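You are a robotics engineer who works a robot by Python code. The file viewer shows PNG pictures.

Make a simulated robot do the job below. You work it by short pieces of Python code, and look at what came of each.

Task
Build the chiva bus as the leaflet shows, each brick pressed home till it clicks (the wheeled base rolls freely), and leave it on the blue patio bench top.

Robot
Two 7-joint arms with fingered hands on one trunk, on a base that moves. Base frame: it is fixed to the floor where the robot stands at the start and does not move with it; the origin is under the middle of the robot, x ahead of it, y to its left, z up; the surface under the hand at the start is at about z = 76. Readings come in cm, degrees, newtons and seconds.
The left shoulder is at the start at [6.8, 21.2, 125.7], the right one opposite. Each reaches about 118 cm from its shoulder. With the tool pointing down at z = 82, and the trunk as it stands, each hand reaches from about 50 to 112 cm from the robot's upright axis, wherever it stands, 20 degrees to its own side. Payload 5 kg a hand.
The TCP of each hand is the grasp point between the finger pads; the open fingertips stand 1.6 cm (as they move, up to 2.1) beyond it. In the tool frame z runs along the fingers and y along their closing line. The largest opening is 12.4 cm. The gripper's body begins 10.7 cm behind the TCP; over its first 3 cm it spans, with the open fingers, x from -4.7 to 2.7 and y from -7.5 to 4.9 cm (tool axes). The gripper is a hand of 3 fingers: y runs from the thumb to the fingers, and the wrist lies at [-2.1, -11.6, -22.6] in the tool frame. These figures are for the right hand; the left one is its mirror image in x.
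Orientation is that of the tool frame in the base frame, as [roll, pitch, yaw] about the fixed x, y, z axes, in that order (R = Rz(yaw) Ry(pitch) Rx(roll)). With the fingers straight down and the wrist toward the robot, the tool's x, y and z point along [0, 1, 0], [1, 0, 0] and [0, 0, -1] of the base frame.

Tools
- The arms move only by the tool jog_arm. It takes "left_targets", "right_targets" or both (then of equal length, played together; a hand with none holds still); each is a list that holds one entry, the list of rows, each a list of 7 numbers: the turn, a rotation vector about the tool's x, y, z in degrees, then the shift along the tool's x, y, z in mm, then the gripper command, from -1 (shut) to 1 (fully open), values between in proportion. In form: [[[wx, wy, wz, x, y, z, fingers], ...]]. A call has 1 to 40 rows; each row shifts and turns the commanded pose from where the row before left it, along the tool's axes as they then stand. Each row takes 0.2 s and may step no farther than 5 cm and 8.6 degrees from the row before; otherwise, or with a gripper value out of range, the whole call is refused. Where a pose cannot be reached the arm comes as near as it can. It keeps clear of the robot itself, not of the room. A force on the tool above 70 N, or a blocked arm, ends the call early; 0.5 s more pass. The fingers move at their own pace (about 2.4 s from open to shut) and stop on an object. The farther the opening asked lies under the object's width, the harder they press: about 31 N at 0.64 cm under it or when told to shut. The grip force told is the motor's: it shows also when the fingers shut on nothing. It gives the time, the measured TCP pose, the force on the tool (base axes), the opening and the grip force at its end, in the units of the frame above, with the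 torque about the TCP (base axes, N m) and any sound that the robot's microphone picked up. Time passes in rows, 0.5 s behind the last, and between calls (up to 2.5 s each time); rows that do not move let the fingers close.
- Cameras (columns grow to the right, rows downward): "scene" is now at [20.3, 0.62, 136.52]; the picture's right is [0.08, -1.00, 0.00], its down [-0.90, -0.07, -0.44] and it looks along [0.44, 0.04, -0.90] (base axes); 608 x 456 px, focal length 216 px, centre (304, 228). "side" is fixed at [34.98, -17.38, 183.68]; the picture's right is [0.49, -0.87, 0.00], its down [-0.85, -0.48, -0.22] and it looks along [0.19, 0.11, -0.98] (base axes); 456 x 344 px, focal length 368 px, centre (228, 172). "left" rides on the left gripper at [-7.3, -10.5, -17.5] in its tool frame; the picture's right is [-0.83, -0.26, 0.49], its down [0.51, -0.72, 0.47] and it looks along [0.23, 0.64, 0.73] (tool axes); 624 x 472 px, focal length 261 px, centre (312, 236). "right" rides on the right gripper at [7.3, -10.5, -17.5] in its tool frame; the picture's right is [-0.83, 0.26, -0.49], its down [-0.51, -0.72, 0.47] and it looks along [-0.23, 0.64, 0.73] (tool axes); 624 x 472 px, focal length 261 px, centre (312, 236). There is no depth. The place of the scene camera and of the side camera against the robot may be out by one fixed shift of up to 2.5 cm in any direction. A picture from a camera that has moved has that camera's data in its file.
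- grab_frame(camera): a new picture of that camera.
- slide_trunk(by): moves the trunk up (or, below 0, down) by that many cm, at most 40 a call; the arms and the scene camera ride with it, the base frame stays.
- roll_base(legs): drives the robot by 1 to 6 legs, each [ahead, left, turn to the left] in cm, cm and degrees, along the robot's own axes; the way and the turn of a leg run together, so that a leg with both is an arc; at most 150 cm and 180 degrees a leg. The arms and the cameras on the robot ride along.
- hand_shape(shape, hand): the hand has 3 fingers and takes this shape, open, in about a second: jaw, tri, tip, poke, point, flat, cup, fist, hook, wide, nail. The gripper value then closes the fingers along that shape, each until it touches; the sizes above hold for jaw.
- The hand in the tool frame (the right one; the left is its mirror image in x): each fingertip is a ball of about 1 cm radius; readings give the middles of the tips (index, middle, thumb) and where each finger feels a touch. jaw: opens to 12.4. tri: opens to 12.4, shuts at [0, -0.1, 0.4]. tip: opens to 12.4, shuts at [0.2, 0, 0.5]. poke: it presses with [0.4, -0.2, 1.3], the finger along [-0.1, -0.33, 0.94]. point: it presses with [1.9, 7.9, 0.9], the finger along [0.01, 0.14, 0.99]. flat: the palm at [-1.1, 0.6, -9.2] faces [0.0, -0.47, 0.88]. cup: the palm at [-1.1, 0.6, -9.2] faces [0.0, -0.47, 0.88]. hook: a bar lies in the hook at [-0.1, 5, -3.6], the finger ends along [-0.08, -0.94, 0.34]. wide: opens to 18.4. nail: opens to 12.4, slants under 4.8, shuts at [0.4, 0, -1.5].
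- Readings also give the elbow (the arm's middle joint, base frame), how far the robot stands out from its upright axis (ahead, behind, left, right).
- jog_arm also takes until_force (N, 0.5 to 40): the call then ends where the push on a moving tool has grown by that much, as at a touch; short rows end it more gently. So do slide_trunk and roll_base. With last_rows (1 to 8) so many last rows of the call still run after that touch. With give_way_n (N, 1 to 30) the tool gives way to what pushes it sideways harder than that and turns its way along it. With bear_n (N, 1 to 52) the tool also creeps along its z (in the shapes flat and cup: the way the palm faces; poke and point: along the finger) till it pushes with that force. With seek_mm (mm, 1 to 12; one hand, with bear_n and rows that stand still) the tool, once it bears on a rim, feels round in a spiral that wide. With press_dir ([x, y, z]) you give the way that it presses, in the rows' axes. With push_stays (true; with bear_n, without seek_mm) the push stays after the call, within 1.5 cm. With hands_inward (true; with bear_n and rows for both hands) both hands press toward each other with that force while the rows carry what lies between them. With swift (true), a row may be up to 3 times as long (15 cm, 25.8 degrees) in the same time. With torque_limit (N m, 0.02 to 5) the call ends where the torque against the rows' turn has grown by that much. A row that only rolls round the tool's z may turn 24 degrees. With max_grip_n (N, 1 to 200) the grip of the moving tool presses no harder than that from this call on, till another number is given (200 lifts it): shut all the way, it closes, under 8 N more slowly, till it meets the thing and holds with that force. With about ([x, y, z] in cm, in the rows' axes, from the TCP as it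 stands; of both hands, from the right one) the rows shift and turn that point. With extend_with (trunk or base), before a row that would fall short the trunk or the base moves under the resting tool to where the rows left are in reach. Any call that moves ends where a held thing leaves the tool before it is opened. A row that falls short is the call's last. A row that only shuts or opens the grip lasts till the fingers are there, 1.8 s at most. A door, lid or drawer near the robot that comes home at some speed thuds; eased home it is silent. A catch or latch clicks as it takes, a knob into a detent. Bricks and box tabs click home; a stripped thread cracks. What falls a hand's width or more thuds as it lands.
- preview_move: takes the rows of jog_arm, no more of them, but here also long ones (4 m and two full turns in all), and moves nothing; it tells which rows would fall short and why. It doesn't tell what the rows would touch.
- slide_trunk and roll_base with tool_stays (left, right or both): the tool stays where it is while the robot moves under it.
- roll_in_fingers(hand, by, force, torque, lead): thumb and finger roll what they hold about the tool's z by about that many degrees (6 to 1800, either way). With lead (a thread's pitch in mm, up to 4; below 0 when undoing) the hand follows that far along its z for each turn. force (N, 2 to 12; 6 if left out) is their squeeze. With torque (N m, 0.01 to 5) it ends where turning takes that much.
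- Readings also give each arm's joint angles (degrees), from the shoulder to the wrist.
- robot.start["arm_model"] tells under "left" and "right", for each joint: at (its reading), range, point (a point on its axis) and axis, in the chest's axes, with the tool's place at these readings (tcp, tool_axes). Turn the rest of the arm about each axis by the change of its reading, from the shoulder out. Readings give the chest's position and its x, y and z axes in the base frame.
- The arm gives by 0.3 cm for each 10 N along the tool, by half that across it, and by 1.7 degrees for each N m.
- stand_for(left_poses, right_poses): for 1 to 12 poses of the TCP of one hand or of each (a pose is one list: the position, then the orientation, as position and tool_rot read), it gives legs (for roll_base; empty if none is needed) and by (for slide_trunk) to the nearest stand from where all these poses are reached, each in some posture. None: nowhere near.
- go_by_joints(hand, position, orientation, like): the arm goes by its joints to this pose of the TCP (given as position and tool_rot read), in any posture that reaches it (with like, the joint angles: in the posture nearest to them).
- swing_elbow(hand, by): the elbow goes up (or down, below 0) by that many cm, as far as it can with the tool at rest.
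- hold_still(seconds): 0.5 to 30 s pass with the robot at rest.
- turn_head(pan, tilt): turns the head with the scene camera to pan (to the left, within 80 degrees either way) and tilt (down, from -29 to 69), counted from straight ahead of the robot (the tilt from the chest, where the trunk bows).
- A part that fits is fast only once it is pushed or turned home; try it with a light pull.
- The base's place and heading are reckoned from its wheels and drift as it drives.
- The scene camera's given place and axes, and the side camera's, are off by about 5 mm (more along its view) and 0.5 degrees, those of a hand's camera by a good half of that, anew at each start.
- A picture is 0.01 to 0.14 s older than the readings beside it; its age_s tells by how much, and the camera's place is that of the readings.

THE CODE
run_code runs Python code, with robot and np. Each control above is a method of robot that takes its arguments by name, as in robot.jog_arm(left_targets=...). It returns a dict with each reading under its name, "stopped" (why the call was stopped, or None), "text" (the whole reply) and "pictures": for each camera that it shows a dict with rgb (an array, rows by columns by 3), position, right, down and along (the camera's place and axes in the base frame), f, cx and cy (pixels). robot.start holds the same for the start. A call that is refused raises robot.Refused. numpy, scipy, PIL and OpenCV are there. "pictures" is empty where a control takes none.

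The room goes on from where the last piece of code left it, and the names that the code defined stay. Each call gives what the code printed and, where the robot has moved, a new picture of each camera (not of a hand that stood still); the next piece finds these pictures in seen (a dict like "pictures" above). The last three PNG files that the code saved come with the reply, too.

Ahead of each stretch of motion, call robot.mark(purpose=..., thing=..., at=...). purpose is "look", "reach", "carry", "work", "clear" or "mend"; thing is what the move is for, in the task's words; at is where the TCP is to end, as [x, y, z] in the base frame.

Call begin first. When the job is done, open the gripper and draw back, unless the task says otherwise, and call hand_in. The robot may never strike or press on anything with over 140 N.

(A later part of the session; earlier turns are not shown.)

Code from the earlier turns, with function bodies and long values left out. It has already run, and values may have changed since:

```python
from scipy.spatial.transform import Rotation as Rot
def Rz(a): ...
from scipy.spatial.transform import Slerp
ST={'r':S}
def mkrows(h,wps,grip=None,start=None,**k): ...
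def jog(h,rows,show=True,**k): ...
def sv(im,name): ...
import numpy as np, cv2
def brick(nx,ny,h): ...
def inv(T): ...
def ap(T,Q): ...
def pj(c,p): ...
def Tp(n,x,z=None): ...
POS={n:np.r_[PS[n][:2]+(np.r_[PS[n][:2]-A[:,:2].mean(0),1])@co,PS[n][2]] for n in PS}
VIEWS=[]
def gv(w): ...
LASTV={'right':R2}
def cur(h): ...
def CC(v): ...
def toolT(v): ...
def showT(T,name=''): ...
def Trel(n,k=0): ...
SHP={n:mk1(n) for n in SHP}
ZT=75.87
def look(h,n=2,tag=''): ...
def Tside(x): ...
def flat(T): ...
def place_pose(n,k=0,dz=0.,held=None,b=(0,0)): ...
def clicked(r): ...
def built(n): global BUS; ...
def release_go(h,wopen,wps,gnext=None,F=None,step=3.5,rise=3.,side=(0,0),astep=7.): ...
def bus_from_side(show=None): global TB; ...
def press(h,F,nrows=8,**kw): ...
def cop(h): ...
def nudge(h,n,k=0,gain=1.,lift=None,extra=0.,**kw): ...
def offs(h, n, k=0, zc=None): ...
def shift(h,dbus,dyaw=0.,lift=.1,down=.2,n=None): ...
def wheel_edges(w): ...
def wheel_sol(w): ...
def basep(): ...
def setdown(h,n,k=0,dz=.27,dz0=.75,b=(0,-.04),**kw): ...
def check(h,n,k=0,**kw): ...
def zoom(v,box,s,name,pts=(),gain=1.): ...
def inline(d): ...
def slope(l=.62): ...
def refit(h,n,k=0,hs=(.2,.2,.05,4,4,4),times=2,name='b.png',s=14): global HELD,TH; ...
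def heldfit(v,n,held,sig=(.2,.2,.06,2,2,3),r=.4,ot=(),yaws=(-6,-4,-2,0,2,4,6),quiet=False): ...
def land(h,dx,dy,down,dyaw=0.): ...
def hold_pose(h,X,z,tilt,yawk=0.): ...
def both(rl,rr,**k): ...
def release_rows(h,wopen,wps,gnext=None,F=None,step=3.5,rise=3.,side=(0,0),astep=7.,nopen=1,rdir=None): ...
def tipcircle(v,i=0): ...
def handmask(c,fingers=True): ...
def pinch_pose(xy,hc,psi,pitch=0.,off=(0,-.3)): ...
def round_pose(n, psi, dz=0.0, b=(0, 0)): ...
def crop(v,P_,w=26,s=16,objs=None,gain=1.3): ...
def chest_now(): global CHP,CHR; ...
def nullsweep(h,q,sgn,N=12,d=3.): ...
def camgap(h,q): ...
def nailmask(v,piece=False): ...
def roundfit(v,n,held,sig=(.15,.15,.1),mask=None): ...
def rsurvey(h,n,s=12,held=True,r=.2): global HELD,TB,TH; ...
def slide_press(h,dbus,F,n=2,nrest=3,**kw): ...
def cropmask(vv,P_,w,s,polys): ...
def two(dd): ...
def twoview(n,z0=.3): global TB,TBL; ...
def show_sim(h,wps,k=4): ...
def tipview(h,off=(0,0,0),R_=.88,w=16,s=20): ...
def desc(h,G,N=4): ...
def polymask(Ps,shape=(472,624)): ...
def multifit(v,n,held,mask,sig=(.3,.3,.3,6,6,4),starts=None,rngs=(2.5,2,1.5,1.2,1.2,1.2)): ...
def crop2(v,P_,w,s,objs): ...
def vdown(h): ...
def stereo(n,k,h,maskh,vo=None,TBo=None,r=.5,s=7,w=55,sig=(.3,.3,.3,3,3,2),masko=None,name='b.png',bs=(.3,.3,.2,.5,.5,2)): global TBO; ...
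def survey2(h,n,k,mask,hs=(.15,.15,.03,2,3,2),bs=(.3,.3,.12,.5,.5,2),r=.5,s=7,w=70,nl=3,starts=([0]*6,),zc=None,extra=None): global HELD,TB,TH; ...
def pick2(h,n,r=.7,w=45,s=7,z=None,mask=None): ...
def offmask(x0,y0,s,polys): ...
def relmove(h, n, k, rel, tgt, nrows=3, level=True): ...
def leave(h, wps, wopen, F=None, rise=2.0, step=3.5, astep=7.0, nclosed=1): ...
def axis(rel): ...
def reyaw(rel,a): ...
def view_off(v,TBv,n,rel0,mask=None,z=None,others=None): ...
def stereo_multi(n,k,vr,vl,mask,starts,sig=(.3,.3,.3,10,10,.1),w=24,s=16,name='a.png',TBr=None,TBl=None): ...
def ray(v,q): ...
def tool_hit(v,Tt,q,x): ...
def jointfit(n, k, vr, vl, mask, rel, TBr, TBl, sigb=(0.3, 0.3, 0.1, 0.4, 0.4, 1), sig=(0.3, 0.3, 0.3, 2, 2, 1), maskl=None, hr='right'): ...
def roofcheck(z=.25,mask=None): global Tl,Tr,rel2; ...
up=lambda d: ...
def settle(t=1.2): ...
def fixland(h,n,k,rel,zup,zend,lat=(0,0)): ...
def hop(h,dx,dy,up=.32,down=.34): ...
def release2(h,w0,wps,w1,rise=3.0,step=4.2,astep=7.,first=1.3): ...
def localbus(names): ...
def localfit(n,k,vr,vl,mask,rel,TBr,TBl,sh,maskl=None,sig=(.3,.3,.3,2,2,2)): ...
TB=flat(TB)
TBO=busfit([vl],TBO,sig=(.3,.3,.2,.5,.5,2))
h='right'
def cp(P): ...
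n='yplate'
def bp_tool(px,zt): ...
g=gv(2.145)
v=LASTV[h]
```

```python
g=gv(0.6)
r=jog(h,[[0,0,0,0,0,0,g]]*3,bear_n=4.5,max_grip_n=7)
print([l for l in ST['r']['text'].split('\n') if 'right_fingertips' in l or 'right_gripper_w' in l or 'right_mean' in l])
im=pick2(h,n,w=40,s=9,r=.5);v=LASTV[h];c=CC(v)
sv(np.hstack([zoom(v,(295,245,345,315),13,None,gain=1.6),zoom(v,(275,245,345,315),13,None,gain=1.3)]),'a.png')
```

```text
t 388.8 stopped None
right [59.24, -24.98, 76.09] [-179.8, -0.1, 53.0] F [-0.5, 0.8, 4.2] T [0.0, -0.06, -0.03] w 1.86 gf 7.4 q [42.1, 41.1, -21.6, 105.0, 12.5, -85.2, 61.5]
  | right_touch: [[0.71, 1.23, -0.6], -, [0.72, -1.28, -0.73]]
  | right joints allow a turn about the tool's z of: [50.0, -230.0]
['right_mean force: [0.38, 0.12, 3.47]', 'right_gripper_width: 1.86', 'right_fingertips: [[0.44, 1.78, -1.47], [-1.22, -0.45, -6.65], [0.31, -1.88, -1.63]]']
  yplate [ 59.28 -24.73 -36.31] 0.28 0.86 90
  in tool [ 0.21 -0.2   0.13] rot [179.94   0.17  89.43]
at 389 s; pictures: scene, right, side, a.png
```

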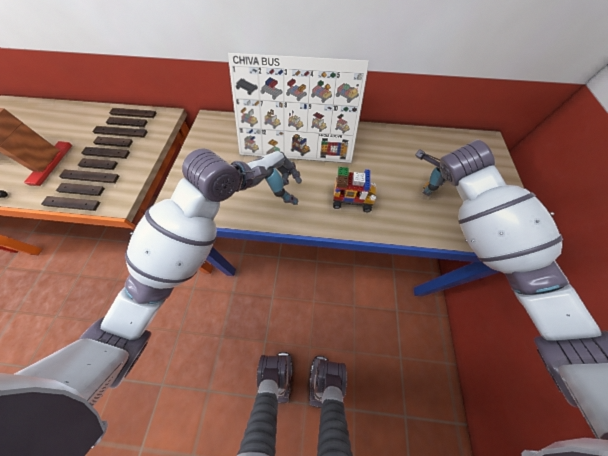

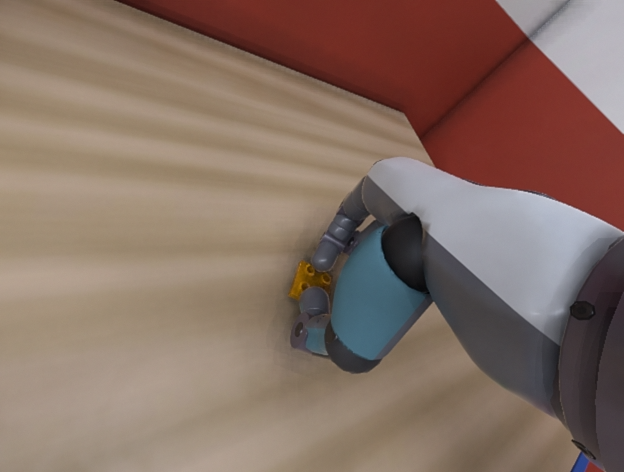

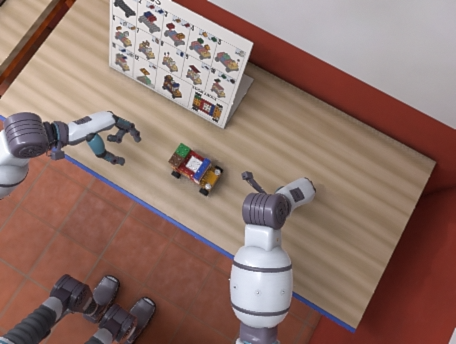

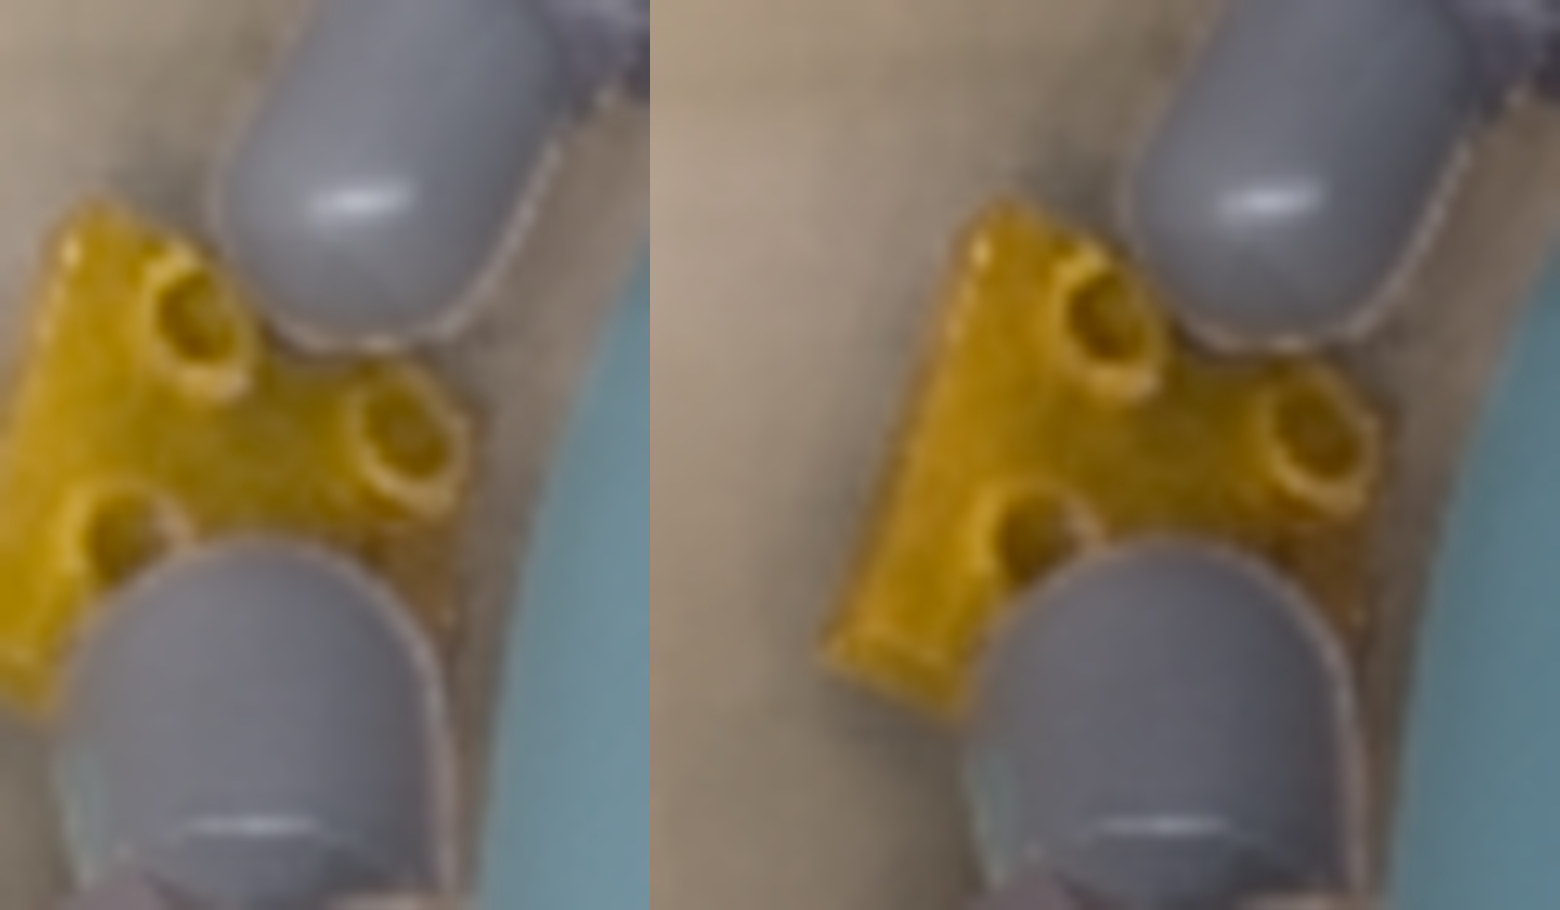

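```python
HELD=inv(toolT(v))@Tp(n,POS[n],ZT);showT(HELD,'held')
for k in (0,90,180,270): print(k,np.round(Rot.from_matrix(place_pose(n,k,1.2)[1]).as_euler('xyz',degrees=True),1),place_pose(n,k,1.2)[0])
K=min((0,90,180,270),key=lambda k:abs(Rot.from_matrix(place_pose(n,k)[1]).as_euler('xyz',degrees=True)[2]-87))
robot.mark(purpose='carry',thing='yellow 2x2 plate',at=[float(a) for a in place_pose(n,K,0)[0]])
r=jog(h,[[0,0,0,0,0,-d,g] for d in (1.5,2,4,6)])
v=look(h,n=3,tag='yplate lifted')
def cq(P): return [((x+.5)/13-.5+295,(y+.5)/13-.5+245) for x,y in P]
MP=polymask([cq([(205,215),(225,280),(280,345),(350,365),(430,350),(490,300),(700,100),(700,-300),(330,-300),(300,0),(225,130)]),
             cq([(40,720),(70,630),(130,565),(200,530),(280,525),(360,560),(420,630),(455,740),(470,900),(470,1500),(-150,1500),(-100,950),(50,880)]),
             cq([(480,1000),(485,750),(515,550),(570,380),(650,230),(1200,230),(1200,1500),(480,1500)])])
MP=np.maximum(MP,v['mask']*(np.arange(624)[None,:]>340)).astype(np.uint8)
TH=multifit(v,n,HELD,MP,sig=(.2,.2,.1,4,6,3),starts=([0]*6,[0,0,0,0,5,0],[0,0,0,0,-5,0],[0,0,0,4,0,0],[0,0,0,-4,0,0]))
sv(crop2(v,ap(TH,[0,0,.5]),35,10,[(SHP[n],TH)]),'a.png')
```

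```text
held [ 0.21 -0.2   0.13] rot [179.94   0.17  89.43]
0 [-179.7    0.2   -3.1] [52.    6.99 88.65]
90 [-179.6   -0.2   86.9] [52.41  6.96 88.65]
180 [-180.    -0.3  176.9] [52.44  7.37 88.65]
270 [179.9   0.1 -93.1] [52.03  7.4  88.65]
t 390.0 stopped None
right [59.27, -25.03, 77.17] [-179.7, 0.0, 53.0] F [0.1, 0.2, -0.5] T [-0.01, 0.01, 0.02] w 1.7 gf 2.9 q [42.6, 41.3, -21.2, 105.7, 13.0, -86.4, 61.0]
  | right_touch: [[0.61, 1.19, -0.53], -, [0.65, -1.33, -0.55]]
  | right joints allow a turn about the tool's z of: [180.0, -230.0]
  s 3.6 rms 0.26 inl 0.90 [ 0.2  -0.3   0.15] rot [179.39  -2.01  89.02]
  s 3.6 rms 0.25 inl 0.87 [ 0.19 -0.29  0.15] rot [178.44  -2.08  89.28]
  s 3.6 rms 0.24 inl 0.89 [ 0.19 -0.29  0.16] rot [178.85  -1.53  89.07]
at 390 s; pictures: scene, right, side, a.png
```

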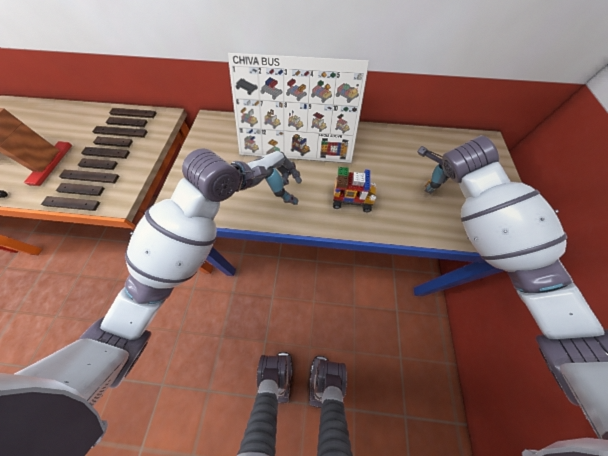

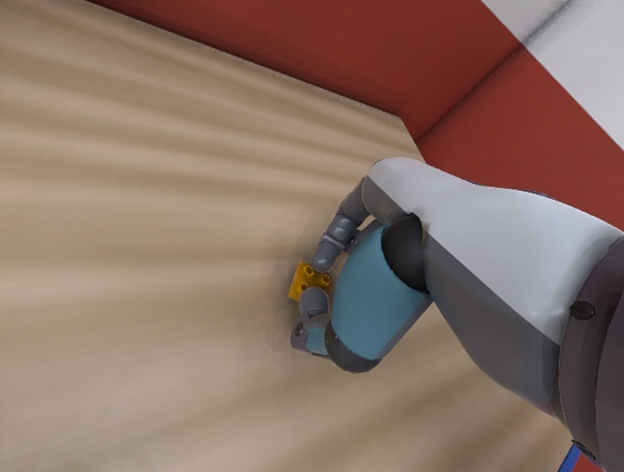

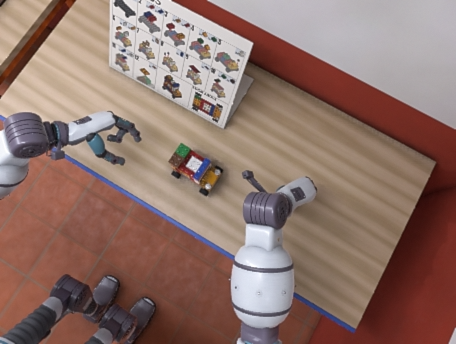

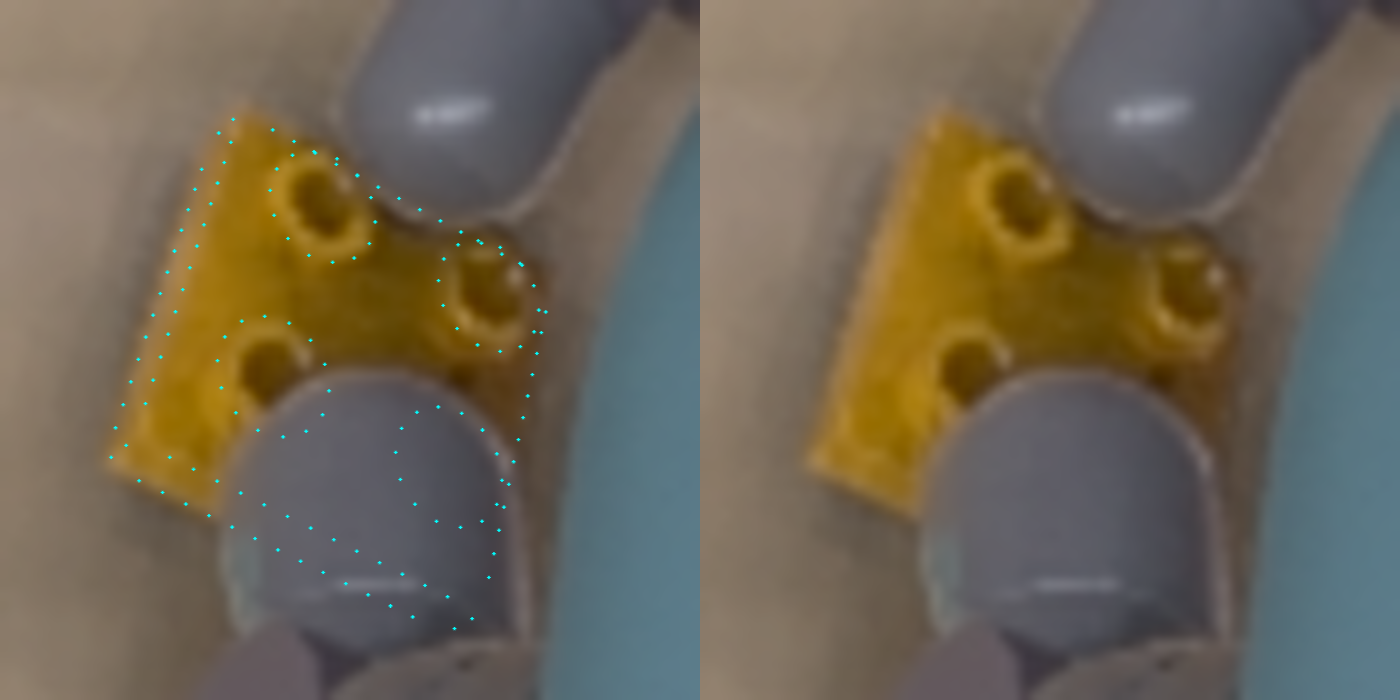

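```python
HELD=inv(toolT(v))@TH
Hl=HELD.copy();yw=Rot.from_matrix(HELD[:3,:3]).as_euler('xyz',degrees=True)[2];Hl[:3,:3]=Rot.from_euler('xyz',[179.3,-1,yw],degrees=True).as_matrix()
G=place_pose(n,K,1.1,held=Hl);p,R=cur(h);print(K,G[0])
sl=Slerp([0,1],Rot.from_matrix([R,G[1]]))
wps=[(p+[-.2,.8,3.5],sl(.05).as_matrix()),(np.array([56.5,-14,88.]),sl(.5).as_matrix()),(np.array([53.6,-3,90.6]),sl(.85).as_matrix()),(G[0]+[0,-1.6,1.6],G[1]),G]
rows=mkrows(h,wps,step=2.9)
print(len(rows),robot.preview_move(right_targets=[rows])['text'][:300])
r=jog(h,rows);settle()
survey2(h,n,K,MP,w=50,s=7)
rel=stereo(n,K,h,MP,TBo=TBO,w=45,s=8)
```

```text
90 [52.5   6.96 88.57]
15 every row is in reach
right fingertips at the last pose, as now bent (base frame): [[54.3, 7.4, 90.1], [51.9, 5.7, 95.2], [50.5, 7.5, 90.2]]
t 393.4 stopped None
right [52.48, 7.12, 88.57] [179.2, -1.0, 86.4] F [0.1, 0.3, 0.5] T [-0.03, 0.0, 0.01] w 1.68 gf 2.2 q [54.7, 27.3, -39.5, 124.4, 14.0, -100.5, 50.7]
  | right_touch: [[0.6, 1.19, -0.6], -, [0.71, -1.36, -0.61]]
  | right joints allow a turn about the tool's z of: [20.0, -250.0]
settled [52.47, 7.11, 88.54] [179.1, -1.2, 86.4] [47.11, 20.43, 86.19]
  s 5.0 rms 0.28 inl 0.86 [ 0.2  -0.23  0.15] rot [179.1   -0.34  88.27]
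  fit6 d [-0.02  0.03 -0.03  0.27  0.15  0.03] 0.3 0.73 955 sd [0.01 0.02 0.05 0.11 0.15 0.09]
  bus [51.92  2.34 79.04] rot [ -0.16   0.26 -92.54]
  piece vs seat (piece axes) [0.05 0.18 1.05] rot [-0.14 -0.7   0.73]
  offset [-0.18  0.05  1.05] yaw 0.73
  fit6 d [-0.03  0.04  0.07  0.11  0.09  0.04] 0.3 0.71 1713 sd [0.02 0.03 0.03 0.1  0.11 0.1 ]
  bus in other view [51.93  2.44 79.31] rot [ -0.46   0.44 -92.26]
  stereo [ 0.09 -0.05 -0.13  0.02 -0.81  0.35] 0.33 0.64 [0.04 0.03 0.04 0.99 0.93 0.69]
  vs seat (piece axes) [0.15 0.13 0.92] rot [-0.13 -1.51  1.08]
  bus axes offset [-0.13  0.15  0.92]
at 395 s; pictures: scene, right, side, a.png, b.png
```

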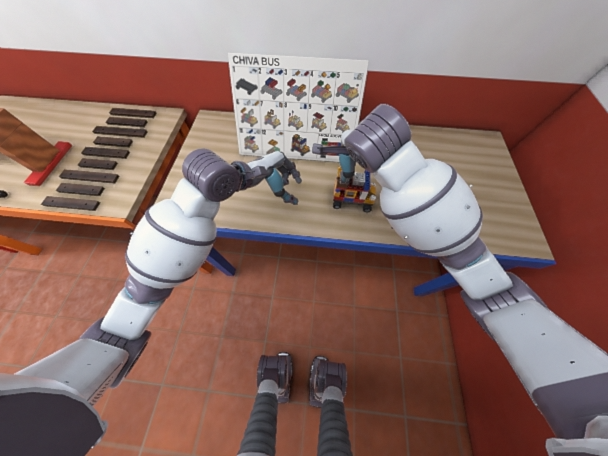

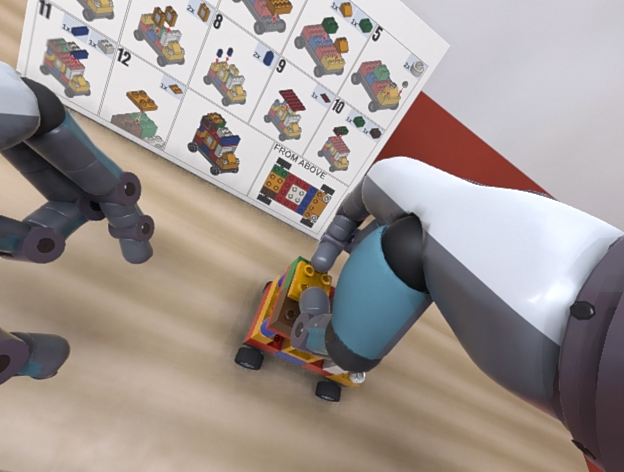

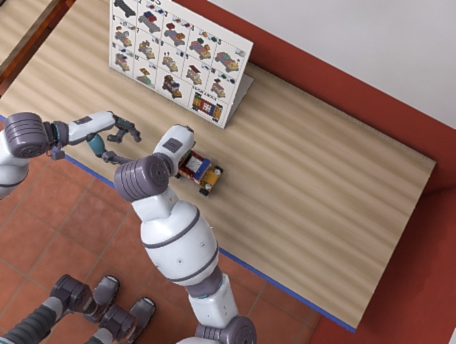

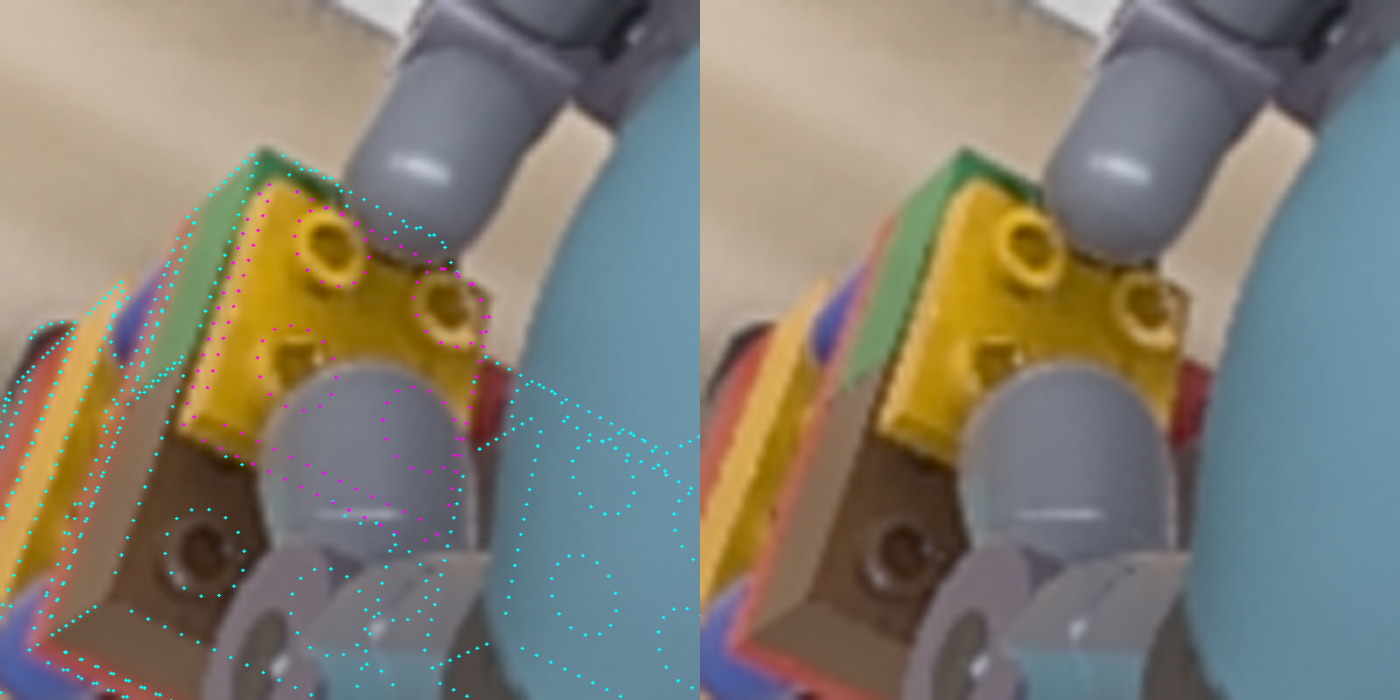

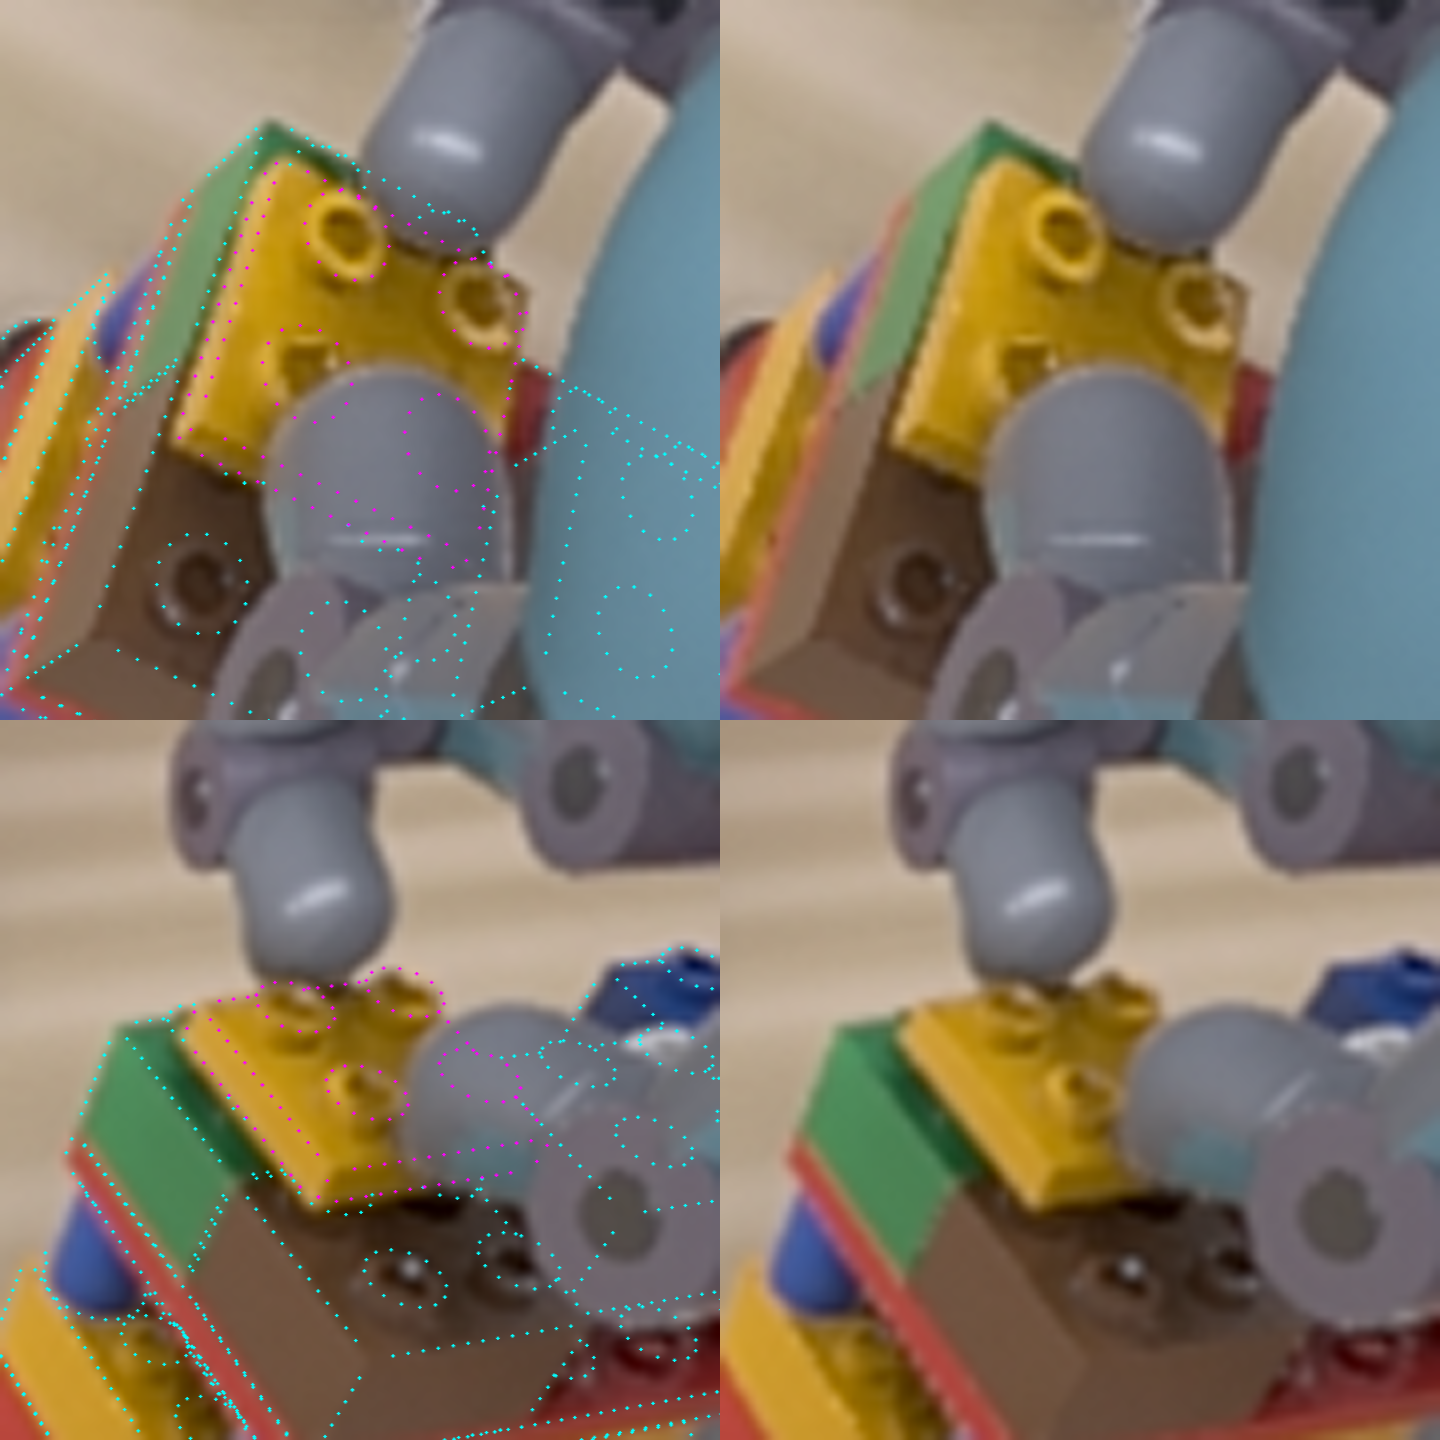

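```python
vr,vl=LASTV['right'],LASTV['left']
q=pj(CC(vl),ap(TBO@Trel(n,K)@rel,[0,0,SHP[n].dim[2]/2]));b0=(int(q[0]-45),int(q[1]-45))
def cl(P): return [((x+.5)/8-.5+b0[0],(y-720+.5)/8-.5+b0[1]) for x,y in P]
ML=polymask([cl([(395,1130),(410,1060),(460,1015),(530,995),(600,1015),(720,1020),(1000,900),(1000,1350),(620,1330),(545,1290),(520,1205),(450,1190)]),cl([(235,850),(245,965),(300,990),(360,975),(395,920),(380,700),(220,700)])])
sh0=SHP[n]
for hh in (.53,.64):
    SHP[n]=brick(2,2,hh);print('thickness',hh)
    r2,Tr,Tl=jointfit(n,K,vr,vl,MP,rel,TB,TBO,maskl=ML,sig=(.3,.3,.3,3,3,2))
    r3=localfit(n,K,vr,vl,MP,r2,Tr,Tl,localbus(['green2','brown','roof']),maskl=ML)
    print('   bus axes',Rz(K)@r2[:3,3],Rz(K)@r3[:3,3])
    sv(np.vstack([crop2(vr,ap(Tr@Trel(n,K)@r2,[0,0,.3]),30,12,[(SHP[n],Tr@Trel(n,K)@r2)]),crop2(vl,ap(Tl@Trel(n,K)@r2,[0,0,.3]),30,12,[(SHP[n],Tl@Trel(n,K)@r2)])]),'t%d.png'%(hh*100))
SHP[n]=sh0
```

```text
thickness 0.53
  fit6 d [-0.    0.   -0.01  0.03  0.03  0.01] 0.27 0.75 908 sd [0.01 0.02 0.05 0.12 0.16 0.09]
  fit6 d [-0.01  0.01  0.01  0.05  0.01  0.02] 0.27 0.8 1371 sd [0.02 0.03 0.04 0.11 0.12 0.1 ]
  busR [51.92  2.34 79.04] rot [ -0.2    0.29 -92.53]
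  busL [51.92  2.45 79.32] rot [ -0.47   0.48 -92.24]
  R rms 0.27 inl 0.87 [0.12 0.15 0.97] rot [-0.19 -1.81  1.09]
  L rms 0.36 inl 0.74 [0.1  0.19 0.93] rot [ 0.29 -1.23  1.4 ]
  both rms 0.32 inl 0.76 [0.17 0.12 0.89] rot [-0.05 -1.99  1.29]
  fit6 d [ 0.   -0.03 -0.01 -0.01 -0.01 -0.36] 0.3 0.71 188 sd [0.04 0.03 0.05 0.14 0.15 0.27]
  fit6 d [ 0.02 -0.04 -0.01 -0.03 -0.01 -0.01] 0.28 0.74 366 sd [0.04 0.05 0.04 0.14 0.14 0.24]
  local rms 0.32 inl 0.76 [0.14 0.16 0.91] rot [ 0.07 -1.93  1.5 ]
   bus axes [-0.12  0.17  0.89] [-0.16  0.14  0.91]
thickness 0.64
  fit6 d [-0.    0.   -0.01  0.03  0.03  0.01] 0.27 0.75 907 sd [0.01 0.02 0.05 0.12 0.16 0.09]
  fit6 d [-0.01  0.01  0.01  0.05  0.01  0.02] 0.27 0.8 1371 sd [0.02 0.03 0.04 0.11 0.12 0.1 ]
  busR [51.92  2.34 79.04] rot [ -0.2    0.29 -92.53]
  busL [51.92  2.45 79.32] rot [ -0.47   0.48 -92.24]
  R rms 0.25 inl 0.89 [0.13 0.14 0.86] rot [-0.2  -1.64  1.27]
  L rms 0.32 inl 0.75 [0.15 0.14 0.8 ] rot [ 0.66 -1.14  1.43]
  both rms 0.29 inl 0.77 [0.17 0.12 0.8 ] rot [ 0.13 -1.62  1.46]
  fit6 d [ 0.   -0.03 -0.01 -0.01 -0.01 -0.36] 0.3 0.71 188 sd [0.04 0.03 0.05 0.14 0.15 0.27]
  fit6 d [ 0.02 -0.04 -0.01 -0.03 -0.01 -0.03] 0.27 0.75 355 sd [0.04 0.05 0.04 0.14 0.14 0.24]
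  local rms 0.29 inl 0.79 [0.14 0.15 0.8 ] rot [ 0.18 -1.58  1.72]
   bus axes [-0.12  0.17  0.8 ] [-0.15  0.14  0.8 ]
at 395 s; pictures: t53.png, t64.png
```

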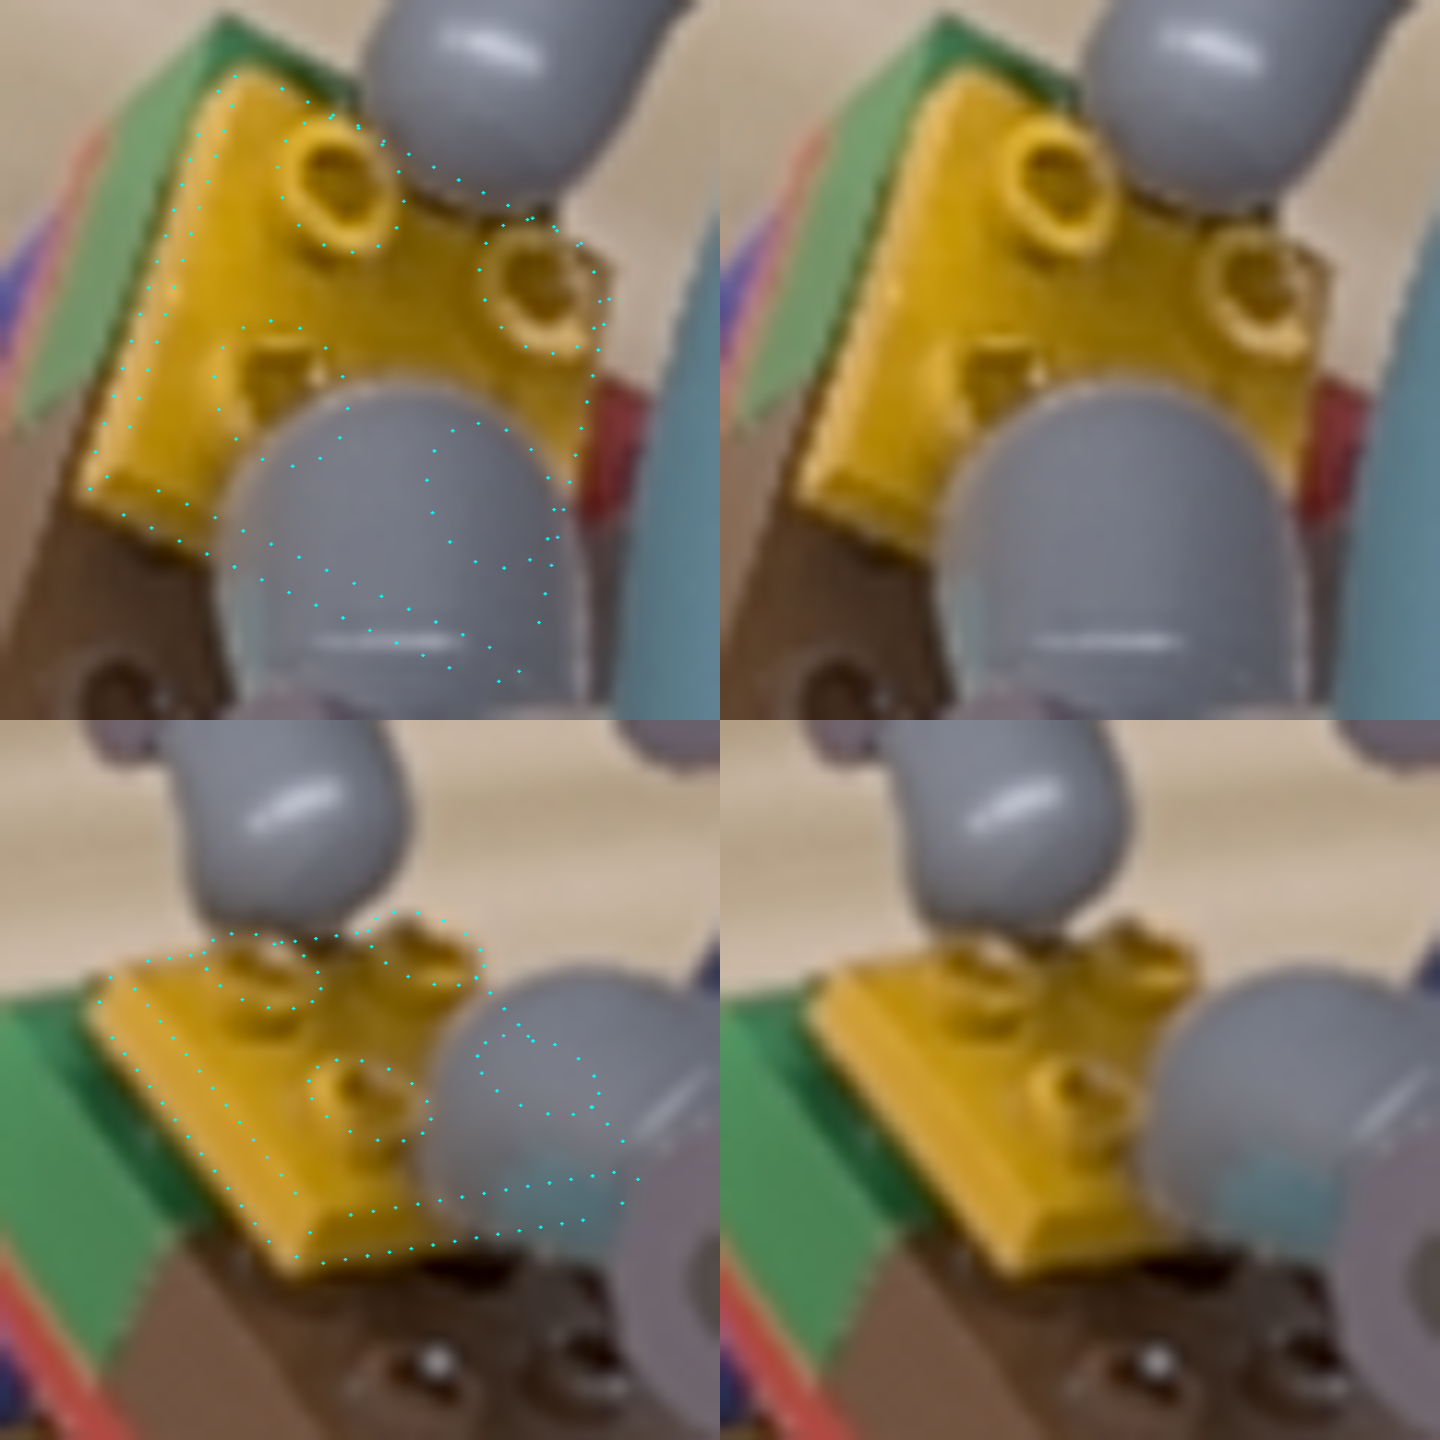

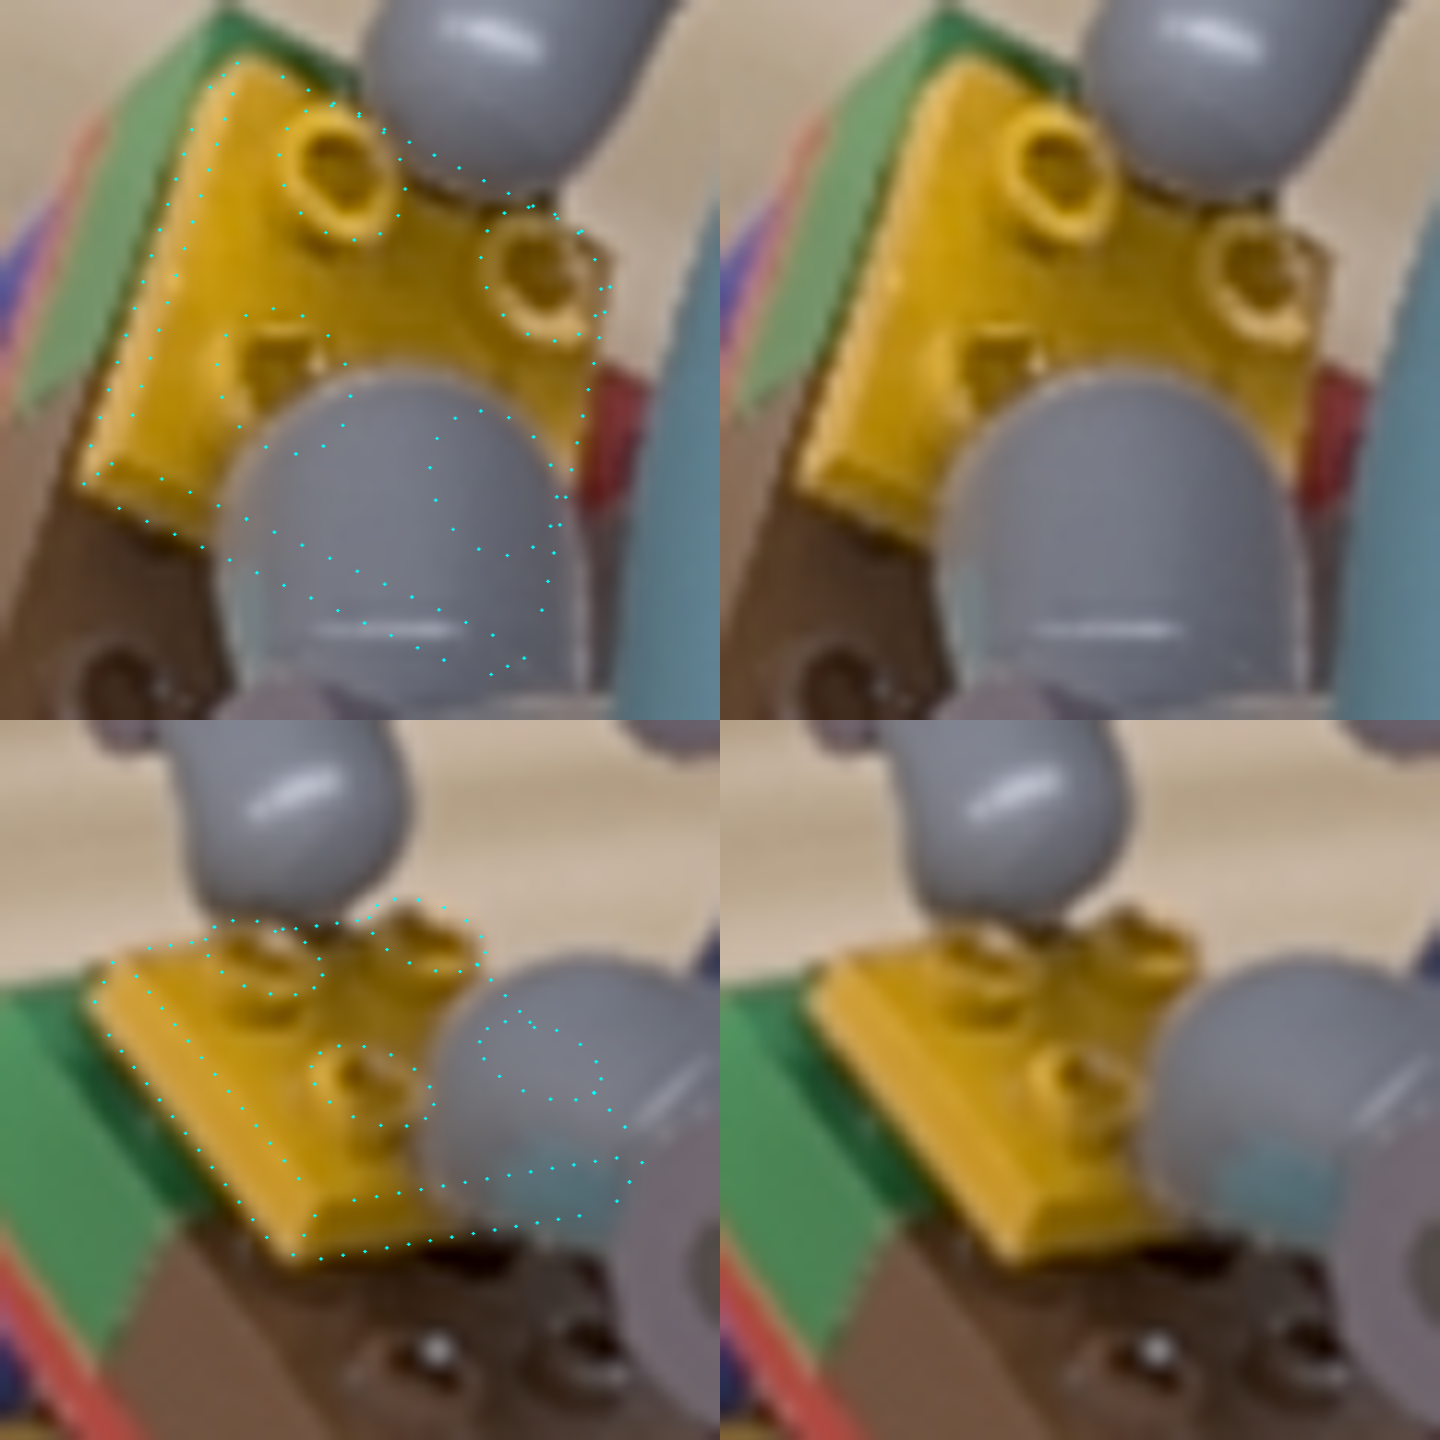

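```python
SHP[n]=brick(2,2,.64);TB,TBO=Tr,Tl
rel=r3.copy();rel[:3,3]=(r2[:3,3]+r3[:3,3])/2;rel[:3,:3]=Rot.from_euler('xyz',[0,-1.2,1.3],degrees=True).as_matrix()
TH=TB@Trel(n,K)@rel;HELD=inv(toolT(vr))@TH;showT(HELD,'held')
r=jog(h,relmove(h,n,K,rel,[0,0,.6]));settle(.8)
def both_fit():
    global rel,TB,TBO,r2,r3
    survey2(h,n,K,MP,w=50,s=7)
    rel=stereo(n,K,h,MP,TBo=TBO,w=45,s=8,masko=ML)
    vr,vl=LASTV['right'],LASTV['left']
    r3=localfit(n,K,vr,vl,MP,rel,TB,TBO,localbus(['green2','brown','roof']),maskl=ML);print('   local, bus axes',Rz(K)@r3[:3,3])
both_fit()
```

```text
held [ 0.14 -0.14  0.4 ] rot [179.29   0.12  87.68]
t 395.6 stopped None
right [52.38, 6.96, 88.54] [-180.0, -0.9, 85.0] F [-0.9, -1.0, -0.5] T [-0.02, 0.02, 0.05] w 1.68 gf 2.9 q [55.1, 27.4, -39.9, 124.1, 14.2, -101.6, 52.0]
  | right_touch: [[0.59, 1.21, -0.63], -, [0.75, -1.25, -0.56]]
  | right joints allow a turn about the tool's z of: [20.0, -250.0]
settled [52.38, 6.95, 88.54] [-180.0, -0.9, 85.0] [47.12, 20.43, 86.19]
  s 5.2 rms 0.25 inl 0.88 [ 0.14 -0.12  0.4 ] rot [179.2    0.9   87.68]
  fit6 d [-0.03  0.07  0.06  0.27  0.25 -0.05] 0.28 0.74 877 sd [0.01 0.02 0.06 0.11 0.15 0.09]
  bus [52.03  2.31 79.1 ] rot [ -0.26   0.26 -92.58]
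  piece vs seat (piece axes) [0.04 0.02 0.7 ] rot [-0.2  -1.15  0.08]
  offset [-0.02  0.04  0.7 ] yaw 0.08
  fit6 d [ 0.01  0.03  0.02 -0.01  0.03 -0.03] 0.3 0.8 1364 sd [0.02 0.03 0.04 0.11 0.12 0.1 ]
  bus in other view [51.92  2.46 79.34] rot [ -0.5    0.47 -92.27]
  stereo [ 0.04 -0.02 -0.07  0.78 -0.28  0.44] 0.29 0.79 [0.04 0.03 0.04 1.   0.98 0.68]
  vs seat (piece axes) [0.08 0.   0.63] rot [ 0.58 -1.44  0.49]
  bus axes offset [-0.    0.08  0.63]
  fit6 d [ 0.   -0.01 -0.   -0.01 -0.01 -0.2 ] 0.29 0.75 194 sd [0.04 0.03 0.05 0.14 0.15 0.26]
  fit6 d [ 0.02 -0.04 -0.01 -0.02 -0.02 -0.07] 0.29 0.73 364 sd [0.04 0.05 0.04 0.14 0.14 0.24]
  local rms 0.29 inl 0.80 [0.07 0.01 0.63] rot [ 0.69 -1.58  0.64]
   local, bus axes [-0.01  0.07  0.63]
at 396 s; pictures: scene, side, a.png, b.png
```

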